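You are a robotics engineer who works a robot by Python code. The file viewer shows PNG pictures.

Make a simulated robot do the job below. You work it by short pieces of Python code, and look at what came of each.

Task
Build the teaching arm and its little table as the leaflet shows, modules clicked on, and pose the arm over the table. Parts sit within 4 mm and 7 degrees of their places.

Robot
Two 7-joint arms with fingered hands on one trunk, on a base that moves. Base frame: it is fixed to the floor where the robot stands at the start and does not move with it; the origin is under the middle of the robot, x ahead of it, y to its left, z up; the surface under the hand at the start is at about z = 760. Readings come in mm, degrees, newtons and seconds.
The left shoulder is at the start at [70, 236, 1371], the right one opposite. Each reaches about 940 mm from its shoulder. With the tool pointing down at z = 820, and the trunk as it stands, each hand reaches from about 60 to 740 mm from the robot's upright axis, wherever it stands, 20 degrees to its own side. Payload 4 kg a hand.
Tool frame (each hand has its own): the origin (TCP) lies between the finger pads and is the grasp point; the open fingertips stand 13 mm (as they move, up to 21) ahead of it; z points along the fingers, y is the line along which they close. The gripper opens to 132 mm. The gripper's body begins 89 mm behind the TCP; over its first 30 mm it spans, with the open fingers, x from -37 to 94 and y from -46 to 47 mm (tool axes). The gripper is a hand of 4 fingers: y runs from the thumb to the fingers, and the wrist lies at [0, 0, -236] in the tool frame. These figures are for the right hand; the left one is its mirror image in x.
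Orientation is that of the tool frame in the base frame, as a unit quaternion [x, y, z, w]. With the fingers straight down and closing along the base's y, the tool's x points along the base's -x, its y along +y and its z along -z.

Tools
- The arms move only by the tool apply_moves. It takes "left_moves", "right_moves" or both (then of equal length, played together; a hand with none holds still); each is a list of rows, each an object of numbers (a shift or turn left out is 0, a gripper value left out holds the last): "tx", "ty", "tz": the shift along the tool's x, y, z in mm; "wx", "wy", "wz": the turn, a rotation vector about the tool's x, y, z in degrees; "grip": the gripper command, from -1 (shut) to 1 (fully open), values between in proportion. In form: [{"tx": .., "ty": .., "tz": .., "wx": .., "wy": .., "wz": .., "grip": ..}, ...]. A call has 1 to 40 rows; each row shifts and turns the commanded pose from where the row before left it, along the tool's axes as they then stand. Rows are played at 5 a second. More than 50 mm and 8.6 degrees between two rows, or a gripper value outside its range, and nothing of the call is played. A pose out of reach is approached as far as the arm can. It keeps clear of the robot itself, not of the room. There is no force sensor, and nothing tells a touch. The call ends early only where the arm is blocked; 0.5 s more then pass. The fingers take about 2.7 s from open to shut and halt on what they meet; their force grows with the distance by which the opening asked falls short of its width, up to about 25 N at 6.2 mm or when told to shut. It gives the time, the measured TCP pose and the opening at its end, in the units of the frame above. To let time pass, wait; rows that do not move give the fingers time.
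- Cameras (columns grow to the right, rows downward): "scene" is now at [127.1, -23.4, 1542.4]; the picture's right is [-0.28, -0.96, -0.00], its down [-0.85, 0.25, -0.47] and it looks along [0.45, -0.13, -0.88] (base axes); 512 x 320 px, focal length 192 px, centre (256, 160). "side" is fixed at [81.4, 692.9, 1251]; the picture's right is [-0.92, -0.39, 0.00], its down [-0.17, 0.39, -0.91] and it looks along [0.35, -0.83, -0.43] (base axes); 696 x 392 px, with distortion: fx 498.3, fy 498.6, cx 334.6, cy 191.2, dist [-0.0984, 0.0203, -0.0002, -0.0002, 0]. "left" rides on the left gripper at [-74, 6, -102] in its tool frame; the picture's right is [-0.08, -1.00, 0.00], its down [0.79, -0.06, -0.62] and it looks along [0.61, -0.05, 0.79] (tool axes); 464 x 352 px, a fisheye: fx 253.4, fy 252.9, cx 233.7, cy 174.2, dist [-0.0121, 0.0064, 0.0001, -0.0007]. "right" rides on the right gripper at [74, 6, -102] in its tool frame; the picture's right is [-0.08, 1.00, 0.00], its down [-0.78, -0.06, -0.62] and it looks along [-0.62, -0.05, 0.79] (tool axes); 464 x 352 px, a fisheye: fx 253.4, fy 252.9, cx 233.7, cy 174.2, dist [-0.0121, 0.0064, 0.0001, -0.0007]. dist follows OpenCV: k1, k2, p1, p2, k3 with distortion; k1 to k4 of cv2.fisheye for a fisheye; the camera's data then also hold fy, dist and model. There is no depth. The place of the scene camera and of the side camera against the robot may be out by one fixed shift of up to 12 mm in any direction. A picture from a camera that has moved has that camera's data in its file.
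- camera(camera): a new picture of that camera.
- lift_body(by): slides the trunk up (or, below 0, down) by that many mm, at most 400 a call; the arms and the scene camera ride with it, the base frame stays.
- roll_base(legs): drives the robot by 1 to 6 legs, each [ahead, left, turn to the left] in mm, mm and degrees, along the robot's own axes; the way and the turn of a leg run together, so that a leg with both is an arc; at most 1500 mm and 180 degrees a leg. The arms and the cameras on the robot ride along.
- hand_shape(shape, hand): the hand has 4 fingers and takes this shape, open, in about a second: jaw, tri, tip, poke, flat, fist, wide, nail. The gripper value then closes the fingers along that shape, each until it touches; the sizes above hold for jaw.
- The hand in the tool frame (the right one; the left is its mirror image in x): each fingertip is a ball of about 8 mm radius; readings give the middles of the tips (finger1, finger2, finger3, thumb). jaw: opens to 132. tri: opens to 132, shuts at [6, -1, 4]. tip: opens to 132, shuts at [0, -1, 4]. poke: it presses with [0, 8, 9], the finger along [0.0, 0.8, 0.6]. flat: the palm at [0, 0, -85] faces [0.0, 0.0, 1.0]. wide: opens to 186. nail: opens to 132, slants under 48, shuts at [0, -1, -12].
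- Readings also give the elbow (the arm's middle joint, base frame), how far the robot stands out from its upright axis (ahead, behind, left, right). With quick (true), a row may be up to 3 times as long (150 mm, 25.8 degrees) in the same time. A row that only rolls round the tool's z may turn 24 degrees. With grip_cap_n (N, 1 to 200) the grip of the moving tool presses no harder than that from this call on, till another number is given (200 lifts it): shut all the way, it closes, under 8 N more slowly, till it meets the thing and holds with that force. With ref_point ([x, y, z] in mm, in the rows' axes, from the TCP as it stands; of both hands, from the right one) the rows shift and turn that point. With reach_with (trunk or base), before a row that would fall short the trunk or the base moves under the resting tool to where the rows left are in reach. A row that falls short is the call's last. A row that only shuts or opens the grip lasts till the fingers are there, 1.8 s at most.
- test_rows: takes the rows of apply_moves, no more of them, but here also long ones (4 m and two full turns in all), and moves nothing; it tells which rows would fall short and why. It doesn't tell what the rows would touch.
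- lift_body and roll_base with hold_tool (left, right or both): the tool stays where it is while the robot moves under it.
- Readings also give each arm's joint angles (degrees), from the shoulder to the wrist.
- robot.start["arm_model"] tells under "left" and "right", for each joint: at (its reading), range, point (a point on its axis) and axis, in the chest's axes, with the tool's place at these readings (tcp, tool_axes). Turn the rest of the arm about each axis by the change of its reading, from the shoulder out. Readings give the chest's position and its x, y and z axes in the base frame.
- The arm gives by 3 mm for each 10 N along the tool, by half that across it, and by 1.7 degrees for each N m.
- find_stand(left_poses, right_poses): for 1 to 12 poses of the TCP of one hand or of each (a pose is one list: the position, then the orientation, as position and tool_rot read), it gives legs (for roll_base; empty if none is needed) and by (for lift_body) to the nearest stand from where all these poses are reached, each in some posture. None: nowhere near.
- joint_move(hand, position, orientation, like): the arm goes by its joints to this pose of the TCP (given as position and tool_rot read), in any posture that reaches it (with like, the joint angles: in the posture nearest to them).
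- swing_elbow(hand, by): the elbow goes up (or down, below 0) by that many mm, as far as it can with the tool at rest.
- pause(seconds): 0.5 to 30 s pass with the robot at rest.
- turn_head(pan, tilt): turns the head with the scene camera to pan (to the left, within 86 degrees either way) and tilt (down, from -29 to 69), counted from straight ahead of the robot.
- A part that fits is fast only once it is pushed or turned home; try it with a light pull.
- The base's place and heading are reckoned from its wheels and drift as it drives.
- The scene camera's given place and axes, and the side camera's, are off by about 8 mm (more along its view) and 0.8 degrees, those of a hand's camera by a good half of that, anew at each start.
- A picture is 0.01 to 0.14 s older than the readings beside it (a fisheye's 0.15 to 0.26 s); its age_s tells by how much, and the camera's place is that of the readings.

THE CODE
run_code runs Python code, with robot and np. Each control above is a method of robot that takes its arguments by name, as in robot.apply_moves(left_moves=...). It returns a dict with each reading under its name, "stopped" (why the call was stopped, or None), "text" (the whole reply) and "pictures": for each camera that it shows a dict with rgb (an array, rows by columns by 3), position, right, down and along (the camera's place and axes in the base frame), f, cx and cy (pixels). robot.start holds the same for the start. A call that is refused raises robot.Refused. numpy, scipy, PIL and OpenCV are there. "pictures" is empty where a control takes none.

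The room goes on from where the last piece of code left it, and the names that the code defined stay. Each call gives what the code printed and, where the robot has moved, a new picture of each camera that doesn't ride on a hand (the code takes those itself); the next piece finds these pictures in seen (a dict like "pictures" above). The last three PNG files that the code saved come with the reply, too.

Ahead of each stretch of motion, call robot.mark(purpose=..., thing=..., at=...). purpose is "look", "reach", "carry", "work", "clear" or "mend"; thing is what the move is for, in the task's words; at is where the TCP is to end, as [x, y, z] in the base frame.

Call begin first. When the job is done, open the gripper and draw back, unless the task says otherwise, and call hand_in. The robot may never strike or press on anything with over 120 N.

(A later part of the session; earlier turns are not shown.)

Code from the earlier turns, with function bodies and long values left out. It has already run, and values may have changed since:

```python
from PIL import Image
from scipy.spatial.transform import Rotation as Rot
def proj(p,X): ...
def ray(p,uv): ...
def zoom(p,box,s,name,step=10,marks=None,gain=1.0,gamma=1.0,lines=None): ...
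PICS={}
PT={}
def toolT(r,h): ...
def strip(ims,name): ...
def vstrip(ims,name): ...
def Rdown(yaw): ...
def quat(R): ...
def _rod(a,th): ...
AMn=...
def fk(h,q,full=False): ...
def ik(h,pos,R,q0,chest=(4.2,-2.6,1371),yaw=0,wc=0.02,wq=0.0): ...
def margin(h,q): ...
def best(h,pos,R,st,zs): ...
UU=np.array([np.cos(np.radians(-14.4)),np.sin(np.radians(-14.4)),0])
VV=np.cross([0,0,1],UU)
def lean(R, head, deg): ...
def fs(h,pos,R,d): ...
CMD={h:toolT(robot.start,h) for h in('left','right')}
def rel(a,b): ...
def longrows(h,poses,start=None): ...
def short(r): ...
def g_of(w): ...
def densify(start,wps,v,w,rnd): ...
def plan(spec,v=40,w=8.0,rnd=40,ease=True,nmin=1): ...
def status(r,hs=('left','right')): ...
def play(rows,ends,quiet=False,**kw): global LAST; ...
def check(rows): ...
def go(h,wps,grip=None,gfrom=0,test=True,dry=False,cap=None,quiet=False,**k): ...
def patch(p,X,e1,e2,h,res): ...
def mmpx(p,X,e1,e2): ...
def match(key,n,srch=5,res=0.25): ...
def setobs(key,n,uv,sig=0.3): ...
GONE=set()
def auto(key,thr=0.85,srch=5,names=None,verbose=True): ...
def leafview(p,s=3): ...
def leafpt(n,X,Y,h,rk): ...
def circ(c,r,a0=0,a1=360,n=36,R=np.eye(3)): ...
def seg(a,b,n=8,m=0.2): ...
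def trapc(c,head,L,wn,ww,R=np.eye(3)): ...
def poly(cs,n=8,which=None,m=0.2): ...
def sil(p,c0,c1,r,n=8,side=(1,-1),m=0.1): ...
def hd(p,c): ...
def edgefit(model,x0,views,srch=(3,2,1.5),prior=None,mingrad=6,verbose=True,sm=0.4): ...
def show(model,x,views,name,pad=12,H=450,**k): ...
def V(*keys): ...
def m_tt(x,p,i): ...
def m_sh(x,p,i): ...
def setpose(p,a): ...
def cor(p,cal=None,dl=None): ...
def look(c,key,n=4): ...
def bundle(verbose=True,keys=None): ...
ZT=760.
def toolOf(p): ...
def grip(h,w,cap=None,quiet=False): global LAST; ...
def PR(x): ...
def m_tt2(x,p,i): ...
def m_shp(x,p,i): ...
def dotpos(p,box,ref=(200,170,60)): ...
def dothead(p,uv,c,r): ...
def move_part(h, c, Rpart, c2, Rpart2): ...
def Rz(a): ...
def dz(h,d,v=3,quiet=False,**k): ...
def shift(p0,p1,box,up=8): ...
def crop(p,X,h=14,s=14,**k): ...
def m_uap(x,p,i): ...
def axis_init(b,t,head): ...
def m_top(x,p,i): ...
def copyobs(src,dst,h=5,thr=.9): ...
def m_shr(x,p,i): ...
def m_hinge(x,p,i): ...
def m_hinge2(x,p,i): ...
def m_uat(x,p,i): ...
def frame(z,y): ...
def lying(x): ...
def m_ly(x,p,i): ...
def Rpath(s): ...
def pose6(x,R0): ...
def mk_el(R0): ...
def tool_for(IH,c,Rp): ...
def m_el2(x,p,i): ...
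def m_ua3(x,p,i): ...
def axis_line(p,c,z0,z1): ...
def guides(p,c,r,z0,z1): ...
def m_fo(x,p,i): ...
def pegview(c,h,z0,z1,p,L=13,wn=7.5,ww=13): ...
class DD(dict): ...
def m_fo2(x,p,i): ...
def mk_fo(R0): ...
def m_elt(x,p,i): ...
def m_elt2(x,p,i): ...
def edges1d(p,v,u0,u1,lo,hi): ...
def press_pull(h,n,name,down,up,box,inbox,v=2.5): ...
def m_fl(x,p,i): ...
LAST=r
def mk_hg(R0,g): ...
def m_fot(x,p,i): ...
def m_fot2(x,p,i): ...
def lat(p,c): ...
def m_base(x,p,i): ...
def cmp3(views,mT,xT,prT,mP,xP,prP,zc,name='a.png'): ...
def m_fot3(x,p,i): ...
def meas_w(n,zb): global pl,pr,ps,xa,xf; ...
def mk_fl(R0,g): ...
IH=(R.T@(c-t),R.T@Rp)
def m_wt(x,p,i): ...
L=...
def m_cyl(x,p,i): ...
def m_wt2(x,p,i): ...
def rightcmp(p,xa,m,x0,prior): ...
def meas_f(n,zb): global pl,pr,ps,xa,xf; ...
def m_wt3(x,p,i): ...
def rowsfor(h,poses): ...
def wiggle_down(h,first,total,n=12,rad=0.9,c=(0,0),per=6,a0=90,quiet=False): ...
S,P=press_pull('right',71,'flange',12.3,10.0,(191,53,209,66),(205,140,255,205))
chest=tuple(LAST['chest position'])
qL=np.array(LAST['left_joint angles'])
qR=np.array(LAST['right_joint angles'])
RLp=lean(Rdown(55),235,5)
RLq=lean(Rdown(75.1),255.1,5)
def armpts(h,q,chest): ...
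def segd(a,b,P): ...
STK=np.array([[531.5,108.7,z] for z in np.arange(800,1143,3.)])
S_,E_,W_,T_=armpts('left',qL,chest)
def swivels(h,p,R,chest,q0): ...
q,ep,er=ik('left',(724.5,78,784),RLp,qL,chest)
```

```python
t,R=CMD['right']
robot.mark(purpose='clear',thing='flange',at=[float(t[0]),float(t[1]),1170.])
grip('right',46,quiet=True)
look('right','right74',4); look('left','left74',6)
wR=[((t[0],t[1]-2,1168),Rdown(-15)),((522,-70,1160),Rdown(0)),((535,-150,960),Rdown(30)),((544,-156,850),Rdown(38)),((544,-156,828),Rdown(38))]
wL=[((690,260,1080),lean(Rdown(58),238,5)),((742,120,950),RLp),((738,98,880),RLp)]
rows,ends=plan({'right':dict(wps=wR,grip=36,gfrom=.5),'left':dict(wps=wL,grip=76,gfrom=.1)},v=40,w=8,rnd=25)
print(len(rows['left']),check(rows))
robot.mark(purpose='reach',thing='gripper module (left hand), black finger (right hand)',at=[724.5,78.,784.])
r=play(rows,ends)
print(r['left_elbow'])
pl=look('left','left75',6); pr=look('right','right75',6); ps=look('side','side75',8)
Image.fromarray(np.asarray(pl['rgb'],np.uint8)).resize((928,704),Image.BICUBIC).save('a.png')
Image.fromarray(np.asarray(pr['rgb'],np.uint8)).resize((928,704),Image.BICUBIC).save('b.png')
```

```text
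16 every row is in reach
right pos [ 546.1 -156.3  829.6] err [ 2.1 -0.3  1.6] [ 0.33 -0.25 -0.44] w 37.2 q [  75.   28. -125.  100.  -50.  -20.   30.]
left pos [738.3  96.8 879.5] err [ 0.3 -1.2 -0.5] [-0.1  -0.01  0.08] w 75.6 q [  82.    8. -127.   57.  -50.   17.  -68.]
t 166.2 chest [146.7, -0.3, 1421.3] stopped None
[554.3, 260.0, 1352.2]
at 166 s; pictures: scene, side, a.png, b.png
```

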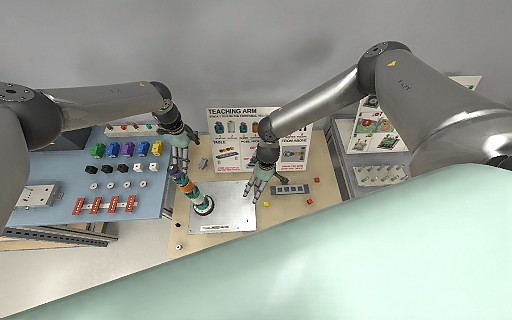

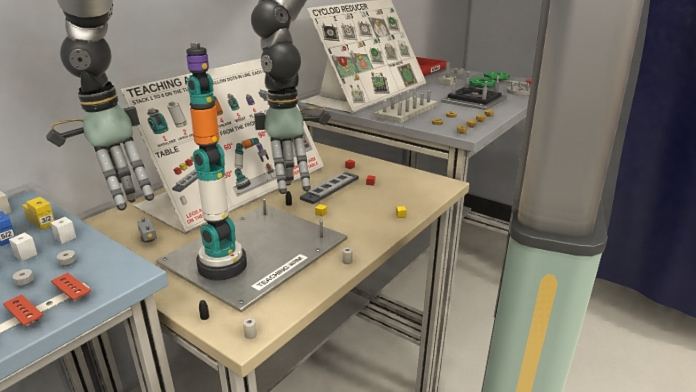

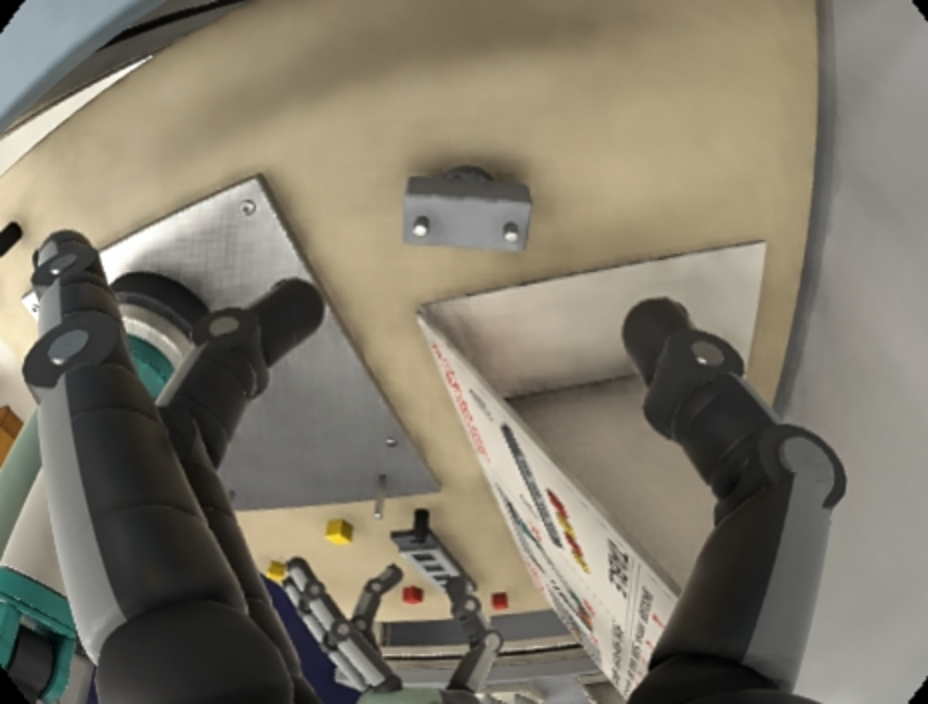

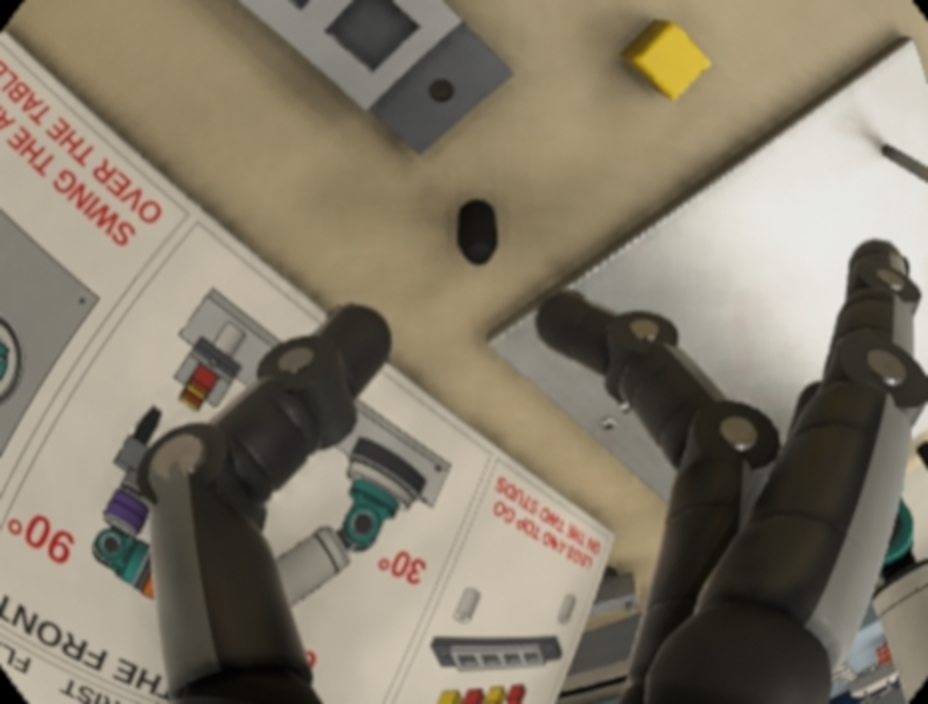

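```python
auto('left75'); auto('right75'); bundle(False)
pl,pr,ps=V('left75','right75','side75')
t,R=toolOf(pl); print(t)
box=[t+R@np.array(v,float) for v in [(-74,6,-102),(-94,-20,-89),(-94,30,-89),(-94,30,-119),(-94,-20,-119),(-94,-20,-89)]]
zoom(ps,(35,85,165,225),7,'a.png',lines=[proj(ps,np.array(box[1:]))],marks=proj(ps,np.array(box[:1])))
zoom(pl,(190,70,280,140),12,'b.png',gamma=.8)
```

```text
left75 k1(0.94 0.2,0.1) k2(0.92 0.2,0.1) Lfo(0.87 1.5,-0.3)
right75 hL(0.92 1.4,1.7) Llg(0.93 -1.4,0.7)
[738.71  97.22 879.6 ]
at 166 s; pictures: a.png, b.png
```

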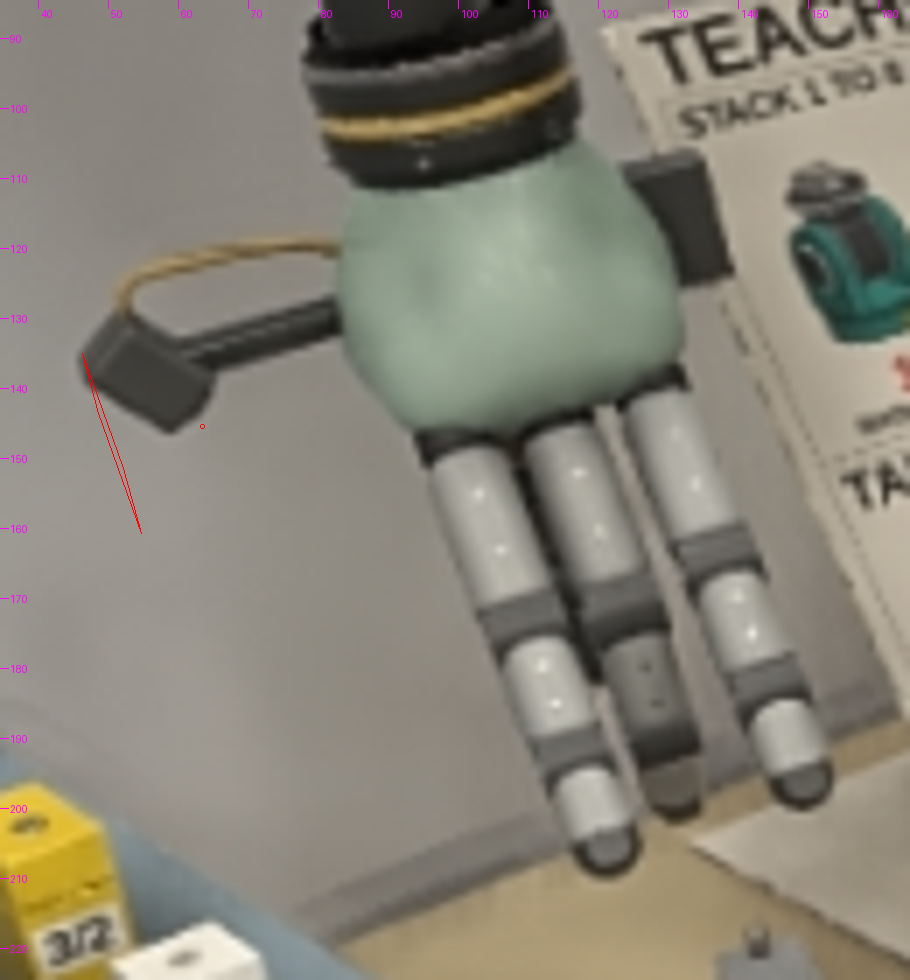

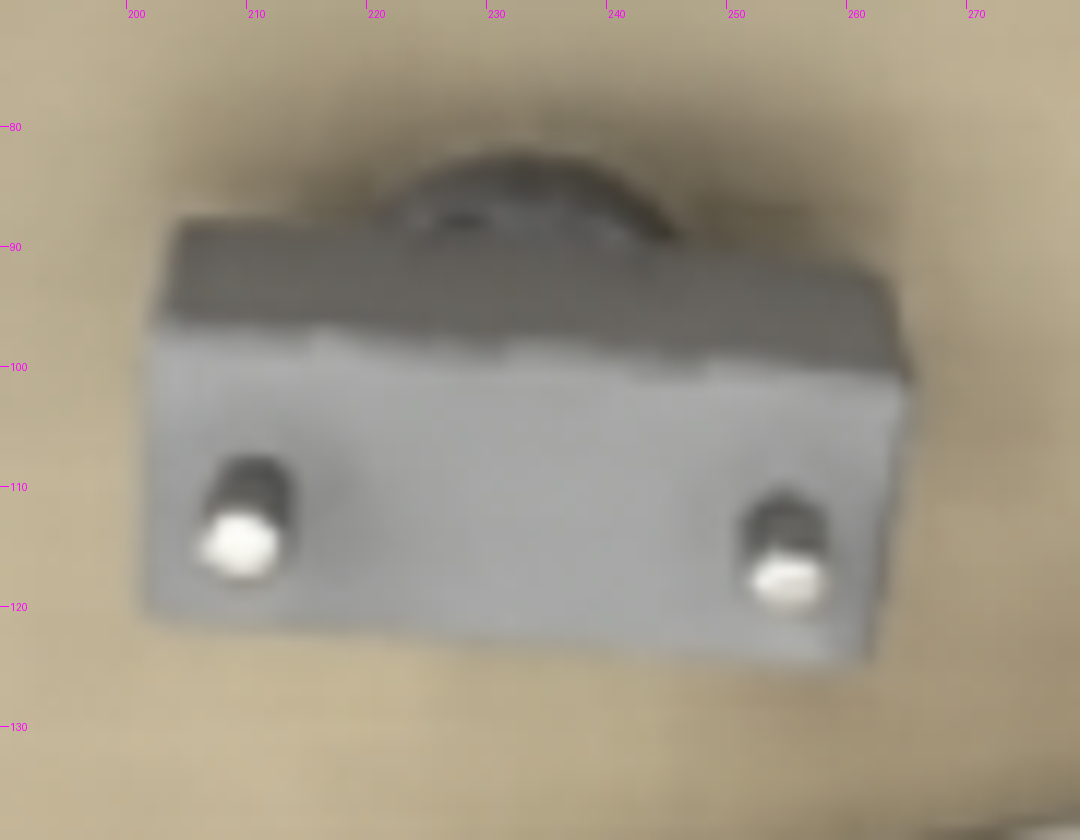

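```python
def boxpts(c,R,L,W,z): return [c+R@np.array(v,float) for v in [(L/2,-W/2,z),(L/2,W/2,z),(-L/2,W/2,z),(-L/2,-W/2,z)]]
def boxedges(p,c,R,L,W,z0,z1,n=6,top=True,m=.15):
    d=R.T@(p['position']-c); T=boxpts(c,R,L,W,z1); B=boxpts(c,R,L,W,z0)
    vis=[d[0]>L/2,d[1]>W/2,d[0]<-L/2,d[1]<-W/2]; o=[]
    for i in range(4):
        if top and (d[2]>z1 or vis[i]): o.append(seg(T[i],T[(i+1)%4],n,m))
        if vis[i]: o.append(seg(B[i],B[(i+1)%4],n,m))
        if vis[i]!=vis[i-1]: o.append(seg(B[i],T[i],max(3,n//2),.25))
    return o
def m_gr(x,p,i):
    cx,cy,h,L,W,z0,z1,rn,sp,zp,rp=x; c=np.array([cx,cy,ZT]); R=Rz(h); a=hd(p,c)
    o=boxedges(p,c,R,L,W,z0,z1)
    if p['name']=='left':
        o.append(circ(c+[0,0,.4],rn,a-45,a+45,10))
        for s in(1,-1):
            q=c+R@np.array([s*sp/2,0,0]); o+=sil(p,q+[0,0,z1+1],q+[0,0,zp-1],rp,3)+[circ(q+[0,0,z1],rp,a-50,a+50,4),circ(q+[0,0,zp-.4],rp*.9,a+120,a+240,4)]
    else:
        for s in(1,-1):
            q=c+R@np.array([s*sp/2,0,0]); o+=sil(p,q+[0,0,z1+1],q+[0,0,zp-ZT*0-1],rp,3)
    return o
xg=edgefit(m_gr,[724.5,78,145,50,22,11,29,14,36,36.5,3],[pl,ps],prior=[4,4,5,3,3,4,2,2,1,2,.5],srch=(4,3,2,1.5))
show(m_gr,xg,[pl,ps],'a.png',H=600)
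print(np.round(proj(pl,np.array([PT[k] for k in ('sBL','pBL','stB','pBR','lft','y1','r1','r2')])),1))
zoom(pl,(110,75,240,275),5,'b.png',marks=proj(pl,np.array([PT[k] for k in ('sBL','pBL','stB','pBR','lft','y1','sBR')])))
```

```text
[725.2   78.17 144.85  51.2   23.24  10.76  29.05  14.23  36.12  36.32   2.68] med res px 0.20 n 118
[[123.6 103.5]
 [128.1  88.7]
 [188.8 257.5]
 [220.  245.7]
 [382.4 121. ]
 [169.  269. ]
 [206.  299.8]
 [249.9 302.8]]
at 166 s; pictures: a.png, b.png
```

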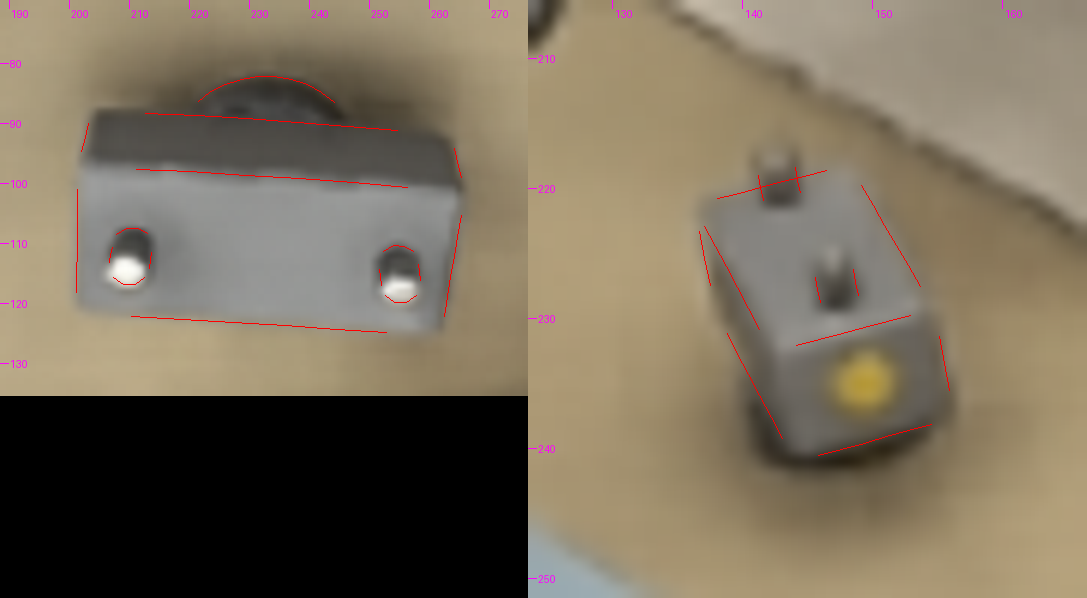

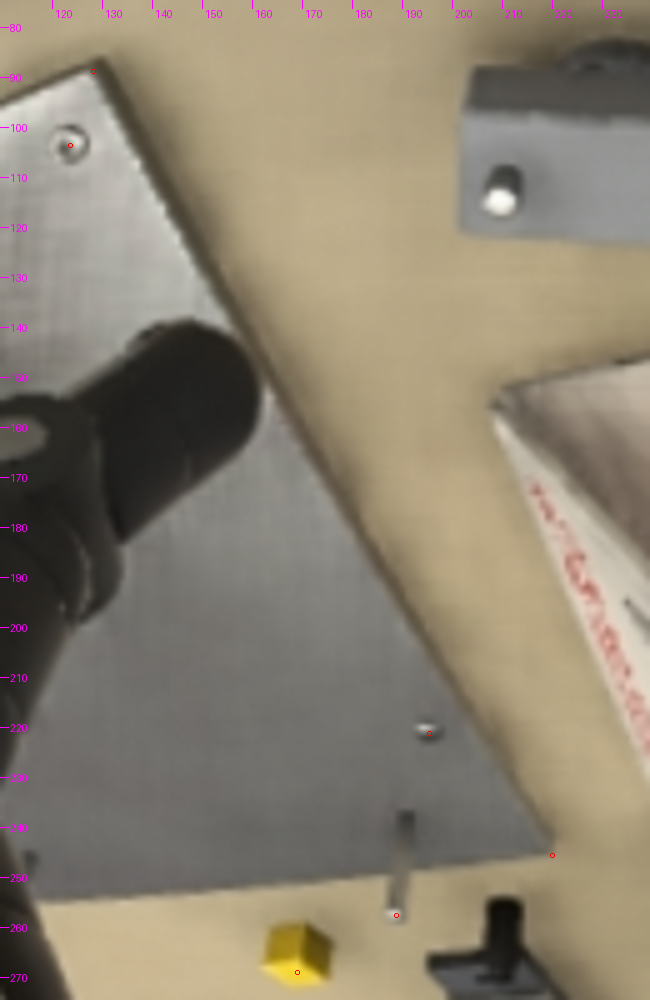

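```python
t,R=toolOf(pl)
def intool(p,uv,t,R,axis,val):
    o=R.T@(p['position']-t); d=R.T@ray(p,uv); return o+d*(val-o[axis])/d[axis]
tp=np.array([725.2,78.2,781.5])
for uv in [(139.3,123.3),(134.3,106.2),(132,133),(117.5,100)]:
    for y in (-46,-20,0,20):
        v=intool(ps,np.array(uv),t,R,1,y); X=tp+RLp@v; print(uv,v,'-> u %.0f v %.0f z %.0f'%(X[:2]@UU[:2],X[:2]@VV[:2],X[2]),' leaflet u at z: %.0f'%(642+(X[2]-760)*149/269))
# leaflet's left edge from left75 + side
psc=look('scene','scene75',3)
zoom(psc,(150,95,215,180),10,'a.png')
for uv in [(208,156.5),(260,262),(315,348)]: 
    d=ray(pl,np.array(uv)); o=pl['position']
    # plane of leaflet
    n=np.r_[UU[:2]*269,-149]; n/=np.linalg.norm(n); P0=np.r_[UU[:2]*642,760]; X=o+d*((P0-o)@n)/(d@n); print(uv,X,X[:2]@VV[:2])
for uv in [(120.5,88.5),(163,185)]:
    d=ray(ps,np.array(uv)); o=ps['position']; X=o+d*((P0-o)@n)/(d@n); print('side',uv,X,X[:2]@VV[:2])
```

```text
(139.3, 123.3) [ 61.78 -46.   -88.44] -> u 707 v 190 z 875  leaflet u at z: 706
(139.3, 123.3) [ 58.   -20.   -96.53] -> u 684 v 203 z 883  leaflet u at z: 710
(139.3, 123.3) [  55.09    0.   -102.76] -> u 667 v 213 z 889  leaflet u at z: 713
(139.3, 123.3) [  52.18   20.   -108.98] -> u 649 v 223 z 895  leaflet u at z: 717
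(134.3, 106.2) [  61.09  -46.   -121.8 ] -> u 708 v 193 z 908  leaflet u at z: 724
(134.3, 106.2) [  57.32  -20.   -128.96] -> u 686 v 206 z 915  leaflet u at z: 728
(134.3, 106.2) [  54.43    0.   -134.47] -> u 668 v 216 z 920  leaflet u at z: 731
(134.3, 106.2) [  51.53   20.   -139.97] -> u 650 v 226 z 925  leaflet u at z: 734
(132, 133) [ 44.49 -46.   -74.22] -> u 713 v 204 z 859  leaflet u at z: 697
(132, 133) [ 41.19 -20.   -82.71] -> u 690 v 217 z 867  leaflet u at z: 702
(132, 133) [ 38.65   0.   -89.24] -> u 672 v 227 z 874  leaflet u at z: 705
(132, 133) [ 36.12  20.   -95.77] -> u 655 v 237 z 880  leaflet u at z: 709
(117.5, 100) [  35.6   -46.   -140.18] -> u 718 v 218 z 924  leaflet u at z: 733
(117.5, 100) [  32.55  -20.   -146.82] -> u 695 v 231 z 931  leaflet u at z: 736
(117.5, 100) [  30.21    0.   -151.93] -> u 677 v 240 z 935  leaflet u at z: 739
(117.5, 100) [  27.86   20.   -157.04] -> u 659 v 250 z 940  leaflet u at z: 742
(208, 156.5) [652.05  14.24 734.76] 175.948585973787
(260, 262) [ 595.26 -240.88  750.01] -85.28120780767642
(315, 348) [ 608.39 -531.32  903.37] -363.3218551601899
side (120.5, 88.5) [ 812.92   -6.63 1025.44] 195.74074215611608
side (163, 185) [719.06  20.1  849.32] 198.2914902487524
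at 166 s; pictures: a.png
```

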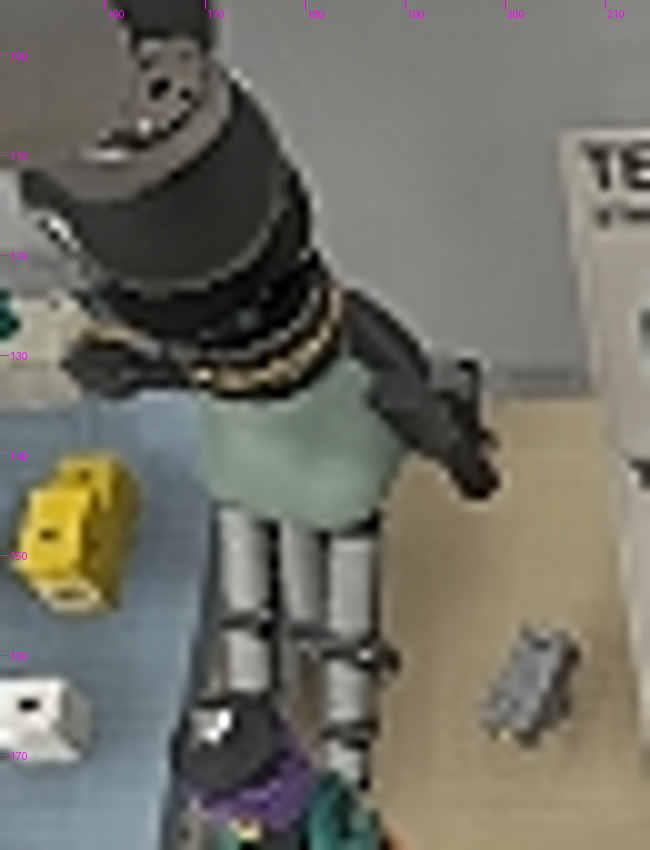

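```python
def axesL(p,t,R,sx=1):
    L=[[(0,0,0),(0,0,-236)],[(0,0,-100),(60*sx,0,-100)],[(0,0,-100),(0,-60,-100)]]
    return [proj(p,np.array([t+R@np.array(v,float) for v in l])) for l in L]
ims=[]
for k,h,sx in [('scene75','left',1),('side75','left',1),('side75','right',-1),('side60','right',-1),('side37','left',1),('side35','left',1)]:
    if k not in PICS: continue
    p=V(k)[0]; t_,R_=toolT(PICS[k]['rd'],h); u=proj(p,t_-R_[:,2]*90)[0]; hh=35 if 'scene' in k else 70
    ims.append(zoom(p,(u[0]-hh,u[1]-hh,u[0]+hh,u[1]+hh),8 if hh==35 else 4,None,lines=axesL(p,t_,R_,sx),gamma=.7,step=20))
vstrip([strip(ims[:3],None),strip(ims[3:],None)],'a.png')
```

```text
at 166 s; pictures: a.png
```

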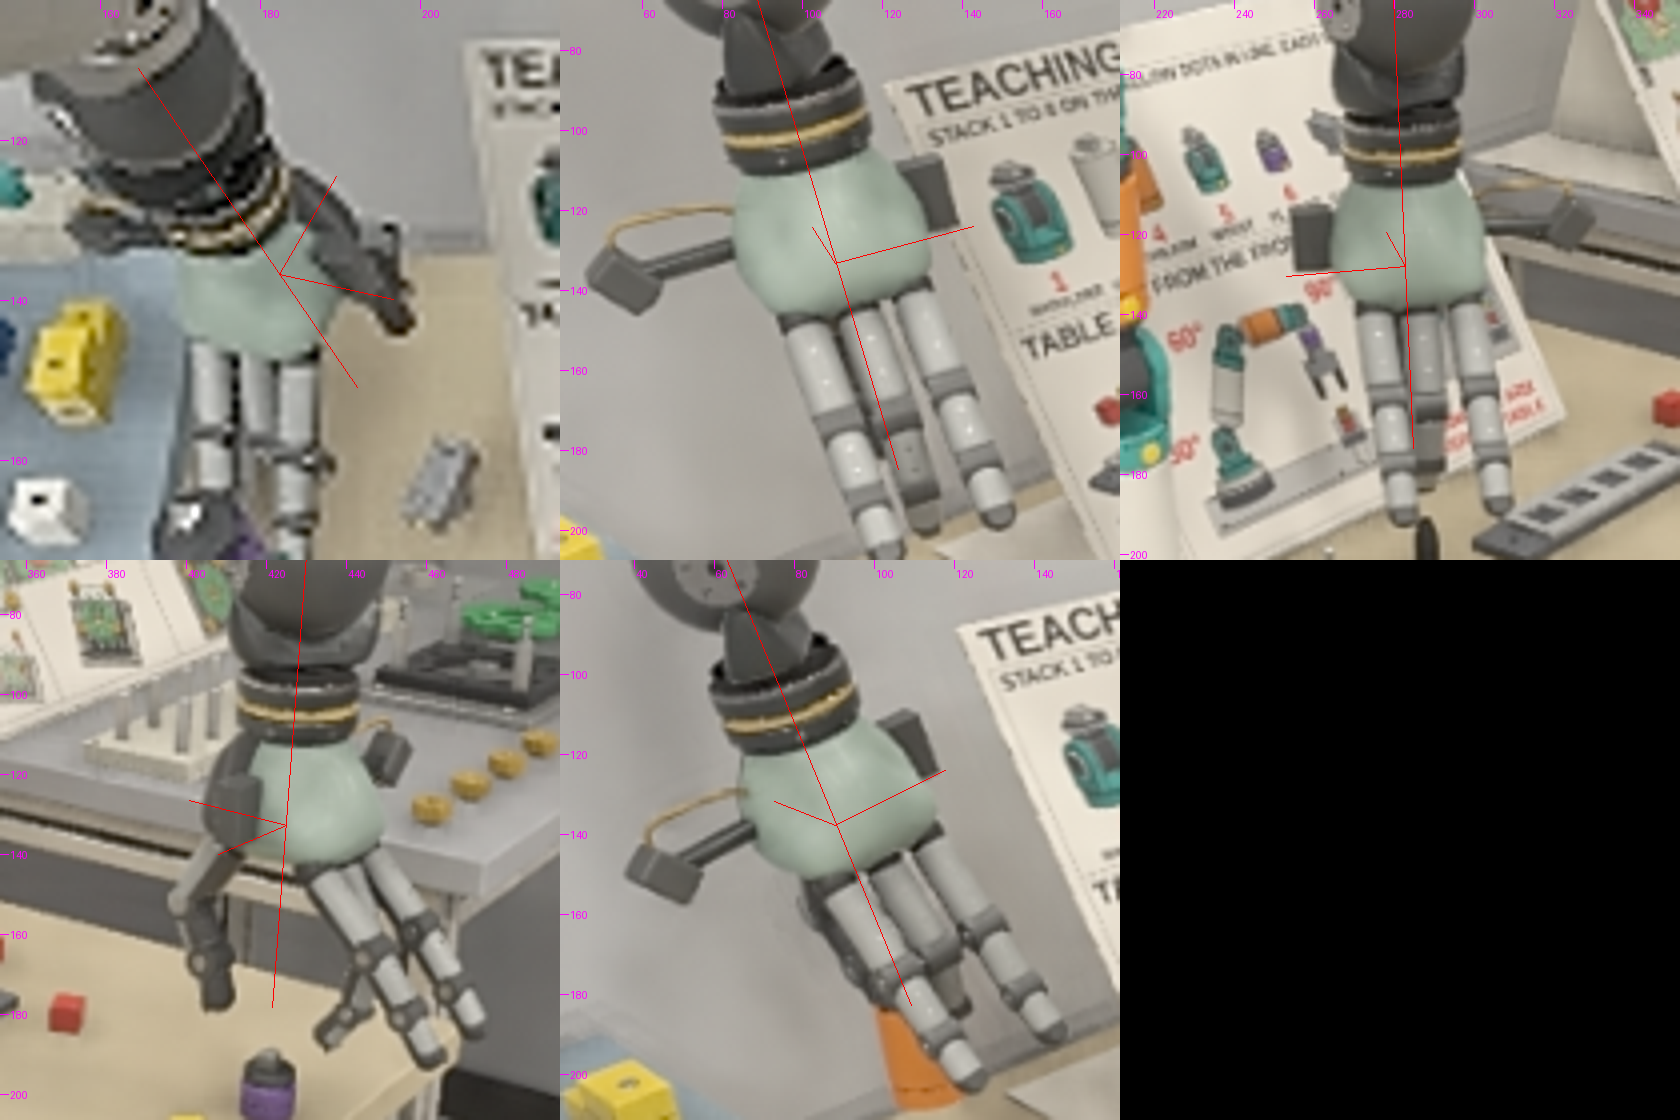

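```python
t,R=toolOf(pl); e=t-CMD['left'][0]; print('e',e)
RLp=lean(Rdown(xg[2]-90),xg[2]+90,5)
tg=np.array([xg[0],xg[1],777.7])-RLp@np.array([0,-0.6,4])-e
r=go('left',[(tg+RLp@np.array([0,0,-45]),RLp),(tg,RLp)],v=18,grip=68,rnd=10)
print(r['left_elbow'],r['left_fingertips'])
pl=look('left','left76',6); ps=look('side','side76',6); auto('left76'); bundle(False); pl,ps=V('left76','side76')
GG=dict(zip('L W z0 z1 rn sp zp rp'.split(),xg[3:]))
def mk_gr(R0,g,pins=True):
    def m(x,p,i):
        c,R=pose6(x,R0); d=R.T@(p['position']-c); a=np.degrees(np.arctan2(d[1],d[0])); z=R[:,2]
        o=boxedges(p,c,R,g['L'],g['W'],g['z0'],g['z1'])
        if np.linalg.norm(d)<230:
            o.append(circ(c+z*.4,g['rn'],a-40,a+40,10,R))
            for s in((1,-1) if pins else ()):
                q=c+R@np.array([s*g['sp']/2,0,0]); o+=sil(p,q+z*(g['z1']+1),q+z*(g['zp']-1),g['rp'],3)+[circ(q+z*g['z1'],g['rp'],a-50,a+50,4,R),circ(q+z*(g['zp']-.4),g['rp']*.9,a+120,a+240,4,R)]
        else: o+=[circ(c+z*.4,g['rn'],a-70,a+70,12,R)]+sil(p,c+z*1,c+z*(g['z0']-1.5),g['rn'],4)
        return o
    return m
mG=mk_gr(Rz(xg[2]),GG); xx=edgefit(mG,[xg[0],xg[1],ZT,0,0,0],[pl],prior=[5,5,5,.5,.5,3],srch=(5,3,2,1.5)); t,R=toolOf(pl); c,Rp=pose6(xx,Rz(xg[2]))
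print('grip point in tool',R.T@(c+Rp[:,2]*17.7-t))
zoom(pl,(140,100,330,240),5,'a.png',gamma=.8,lines=[proj(pl,a) for a,b in mG(xx,pl,0)])
```

```text
e [ 0.71 -0.78 -0.4 ]
left pos [726.   78.1 781.4] err [ 1.79 -1.48 -0.69] [-0.1  -0.01  0.24] w 67.3 q [  67.   -3. -129.   32.  -47.   20.  -75.]
t 168.7 chest [146.6, -0.5, 1421.5] stopped None
[518.4, 192.1, 1265.3] [[-22.8, 102.0, -11.3], [0.1, 42.6, 4.2], [23.1, 103.4, -11.9], [0.1, -42.9, 4.3]]
left76 k2(0.91 1.1,-0.3) k3(0.91 1.5,-1.4) k4(0.90 1.2,-1.8)
[725.58  77.35 760.32   0.05   0.03  -0.41] med res px 0.21 n 60
grip point in tool [ 0.41 -0.73  3.51]
at 169 s; pictures: scene, side, a.png
```

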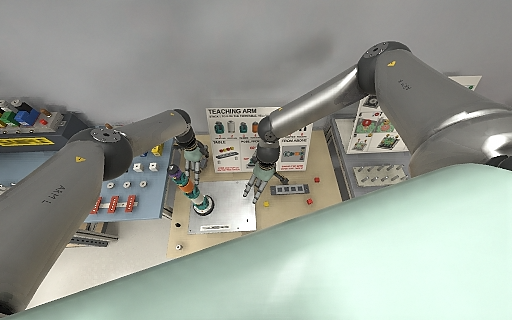

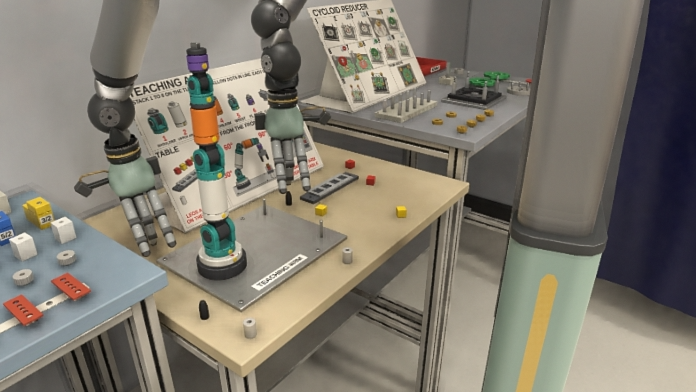

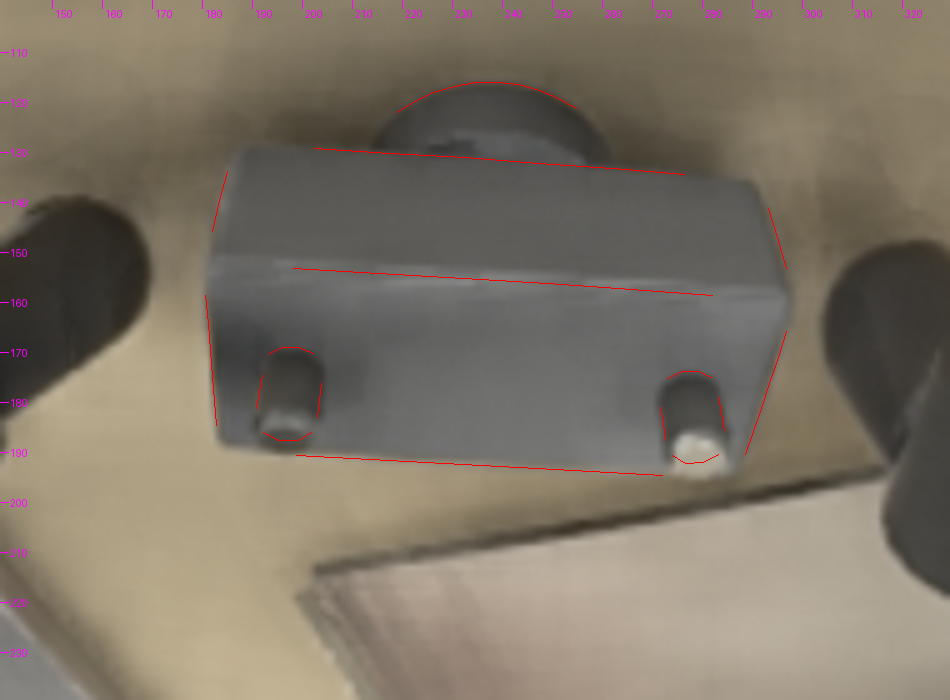

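```python
r=grip('left',43,cap=15)
p0=look('left','left77',3)
GONE|={'gpA','gpB'}
robot.mark(purpose='carry',thing='gripper module onto the flange',at=[531.7,108.6,1153.])
t,R=CMD['left']
r=go('left',[(t+[0,2,25],R),(t+[4,22,75],R)],v=16,rnd=10)
pl=look('left','left78',6); ps=look('side','side78',8); auto('left78'); bundle(False); pl,ps=V('left78','side78')
print('in hand',shift(p0,pl,(190,150,290,195)))
t1,R1=toolOf(pl); t0,R0=toolOf(V('left76')[0]); c0=t1+R1@R0.T@(c-t0)
xx=edgefit(mG,np.r_[c0,0,0,0],[pl],prior=[5,5,5,3,3,3],srch=(5,3,2,1.5)); c1,Rp=pose6(xx,Rz(xg[2])); IH=(R1.T@(c1-t1),R1.T@Rp); print(IH)
show(mG,xx,[pl,ps],'a.png',gamma=.8)
# target: flange top
def m_ft(x,p,i):
    cx,cy,z,r,rb=x; a=hd(p,(cx,cy,0))
    return sil(p,(cx,cy,z-25),(cx,cy,z-9),rb,8)+sil(p,(cx,cy,z-6),(cx,cy,z-1),r,4)+[circ((cx,cy,z),r-.5,a+110,a+140,4),circ((cx,cy,z),r-.5,a-140,a-110,4)]
copyobs('left44','left74'); bundle(False)
xft=edgefit(m_ft,[531.7,108.6,1131,14,14.6],V('side78'),prior=[.5,.5,2,1,1]); 
p=ps; L=[proj(p,a) for a,b in m_ft(xft,p,0)]+[proj(p,np.array(trapc((xft[0],xft[1],z),165.1,10.5,5,10)+[trapc((xft[0],xft[1],z),165.1,10.5,5,10)[0]])) for z in (1141,)]
zoom(ps,(180,35,215,75),16,'b.png',lines=L)
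```

```text
left pos [725.2  78.2 782.5] err [ 0.99 -1.38  0.41] [-0.1  -0.01  0.24] w 46.9 q [  67.   -3. -129.   33.  -47.   20.  -75.]
t 170.2 chest [146.6, -0.6, 1421.5] stopped None
[[-23.1, 94.3, -4.8], [1.2, 30.5, 4.5], [22.6, 94.0, -4.4], [-0.4, -34.0, 3.2]]
left pos [728.9 101.5 856.5] err [ 0.69 -0.08 -0.59] [-0.26  0.04  0.24] w 46.8 q [  78.    9. -122.   56.  -52.   12.  -72.]
t 172.5 chest [146.7, -0.3, 1421.5] stopped None
left78 k1(0.93 0.4,-0.5) k2(0.92 1.0,0.4) k3(0.91 1.4,0.4) Lfo(0.89 -4.6,0.8)
in hand (array([ 0.12, -0.38]), 0.902)
Traceback (most recent call last):
  File "code129", line 10, in <module>
    xx=edgefit(mG,np.r_[c0,0,0,0],[pl],prior=[5,5,5,3,3,3],srch=(5,3,2,1.5)); c1,Rp=pose6(xx,Rz(xg[2])); IH=(R1.T@(c1-t1),R1.T@Rp); print(IH)
  File "code20", line 34, in edgefit
    s=least_squares(f,x,loss='cauchy',f_scale=1.0,x_scale=1.0); x=s.x
  File "code20", line 31, in f
    r=[((proj(p,pts(x,i)[0])-d[0])*d[1]).sum(1)*d[2]/.4 for i,(p,d) in enumerate(zip(views,data))]
         ~~~~~~~~~~~~~~~~~~~^~~~~
ValueError: operands could not be broadcast together with shapes (80,2) (74,2)
at 173 s; pictures: scene, side
```

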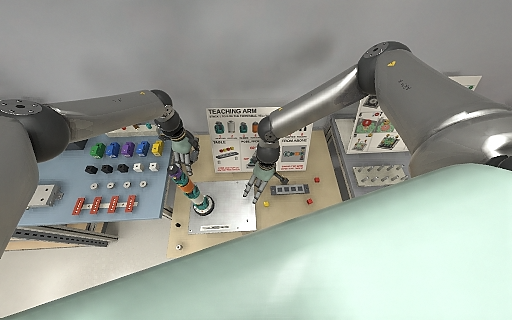

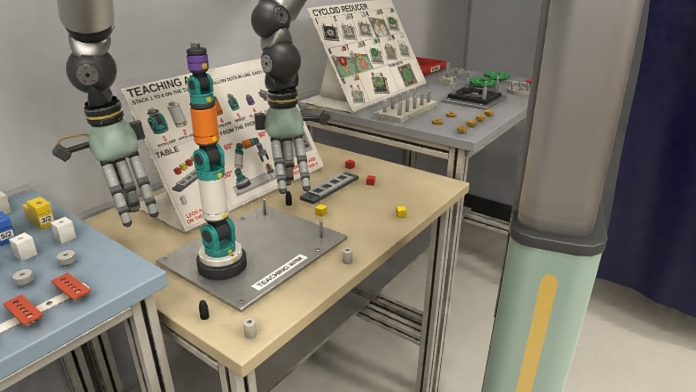

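```python
print(c,c0,t1)
x0=np.r_[c0,0,0,0]
strip([zoom(V('left77')[0],(140,100,330,240),4,None,gamma=.8),zoom(pl,(140,100,330,240),4,None,gamma=.8,lines=[proj(pl,a) for a,b in mG(x0,pl,0)])],'a.png')
```

```text
[725.58  77.35 760.32] [728.57 100.49 835.36] [728.42 101.53 856.51]
at 173 s; pictures: a.png
```

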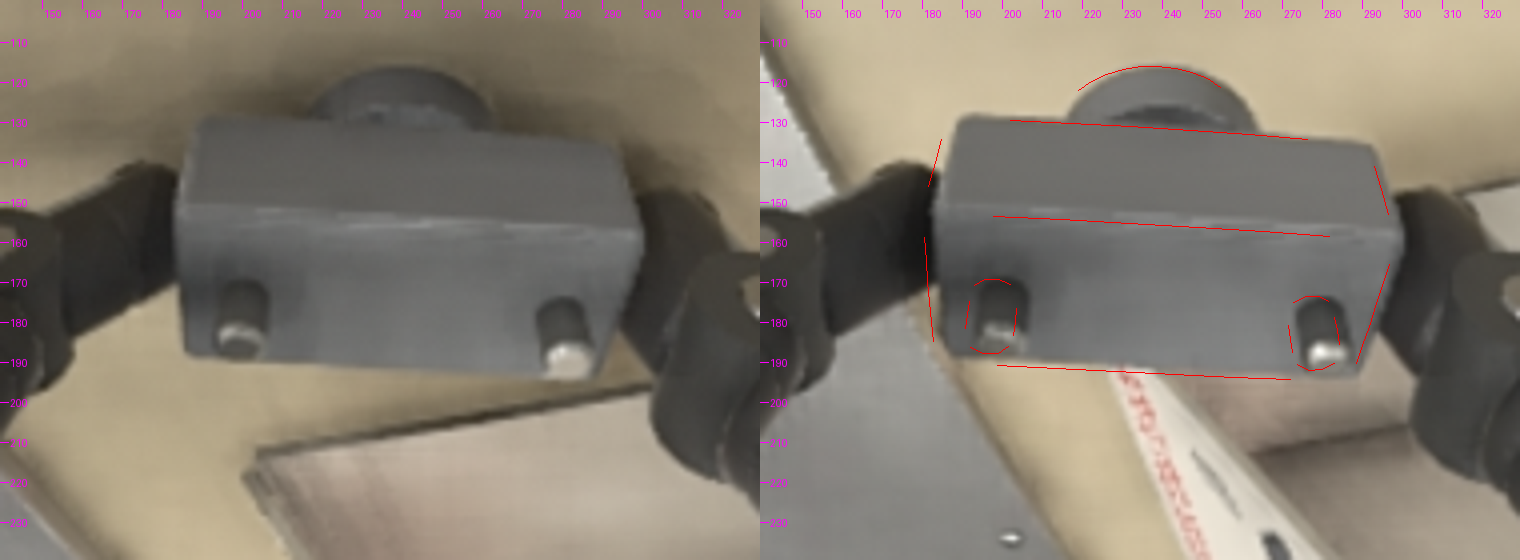

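```python
x0=np.r_[c0+R1@np.array([0,-1.2,0]),0,0,-0.4]
xx=edgefit(mG,x0,[pl],prior=[2,2,2,1,1,1.5],srch=(2.5,2,1.5)); c1,Rp=pose6(xx,Rz(xg[2])); IH=(R1.T@(c1-t1),R1.T@Rp); print(IH)
show(mG,xx,[pl,ps],'a.png',gamma=.8)
def m_ft(x,p,i):
    cx,cy,z,r,rb=x; a=hd(p,(cx,cy,0))
    return sil(p,(cx,cy,z-25),(cx,cy,z-9),rb,8)+sil(p,(cx,cy,z-6),(cx,cy,z-1),r,4)+[circ((cx,cy,z),r-.5,a+110,a+140,4),circ((cx,cy,z),r-.5,a-140,a-110,4)]
xft=edgefit(m_ft,[531.7,108.6,1131,14,14.6],V('side78'),prior=[.5,.5,2,1,1]); 
p=ps; L=[proj(p,a) for a,b in m_ft(xft,p,0)]+[proj(p,np.array(trapc((xft[0],xft[1],z),165.1,10.5,5,10)+[trapc((xft[0],xft[1],z),165.1,10.5,5,10)[0]])) for z in (1141,)]
zoom(ps,(180,35,215,75),16,'b.png',lines=L)
```

```text
[729.57  99.93 835.2   -0.14  -0.05  -0.38] med res px 0.27 n 63
(array([-1.29, -1.84, 21.28]), array([[-0.01,  1.  ,  0.09],
       [ 1.  ,  0.01,  0.  ],
       [ 0.  ,  0.09, -1.  ]]))
[ 531.82  108.67 1131.97   13.89   14.73] med res px 0.12 n 32
at 173 s; pictures: a.png, b.png
```

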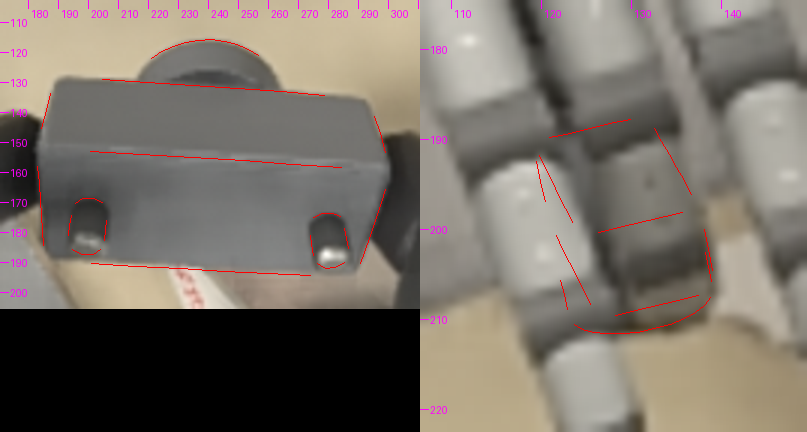

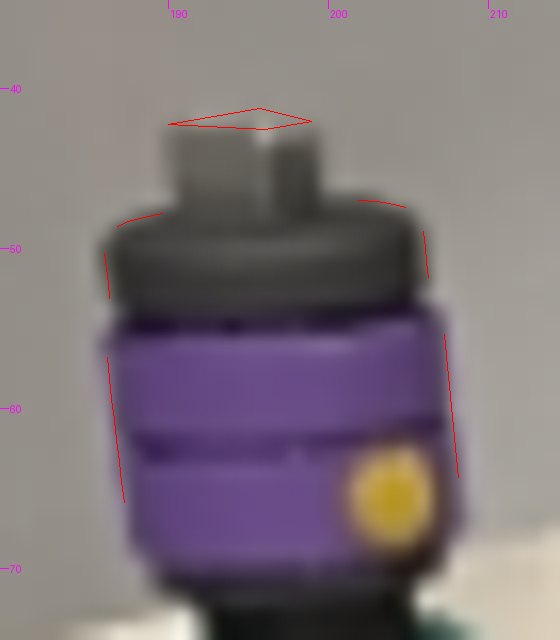

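```python
tt,Rt=tool_for(IH,(531.8,108.7,1148.0),Rz(165.1))
wps=[((718,135,1000),lean(Rdown(60),240,5)),((660,150,1175),lean(Rdown(70),250,5)),(tt+[22,8,20],Rt),(tt,Rt)]
r=go('left',wps,v=40,w=8)
mG=mk_gr(Rz(165.1),GG)
pl=look('left','left79',6); ps=look('side','side79',8); auto('left79'); bundle(False); pl,ps=V('left79','side79')
t,R=toolOf(pl); c=t+R@IH[0]; Rp=R@IH[1]; x0=np.r_[c,np.degrees(Rot.from_matrix(Rp@Rz(165.1).T).as_rotvec())]; print(x0)
Image.fromarray(np.asarray(pl['rgb'],np.uint8)).resize((928,704),Image.BICUBIC).save('a.png')
strip([zoom(pl,(170,60,310,200),5,None,gamma=.7,lines=[proj(pl,a) for a,b in mG(x0,pl,0)]),zoom(ps,(170,10,225,75),11,None,gamma=.7,lines=[proj(ps,a) for a,b in mG(x0,ps,0)])],'b.png')
```

```text
left pos [ 532.2  110.9 1169.1] err [ 2.    1.15 -0.21] [ 0.05 -0.06 -0.05] w 46.7 q [ 118.   35. -109.  131.  -68.   16.   -8.]
t 175.5 chest [145.5, -0.1, 1420.4] stopped None
left79 legM(0.91 -0.6,-0.0) Llg(0.94 0.9,-2.4) Lel(0.97 0.7,-2.4)
[ 534.03  110.26 1148.51    0.03   -0.1    -0.06]
at 176 s; pictures: scene, side, a.png, b.png
```

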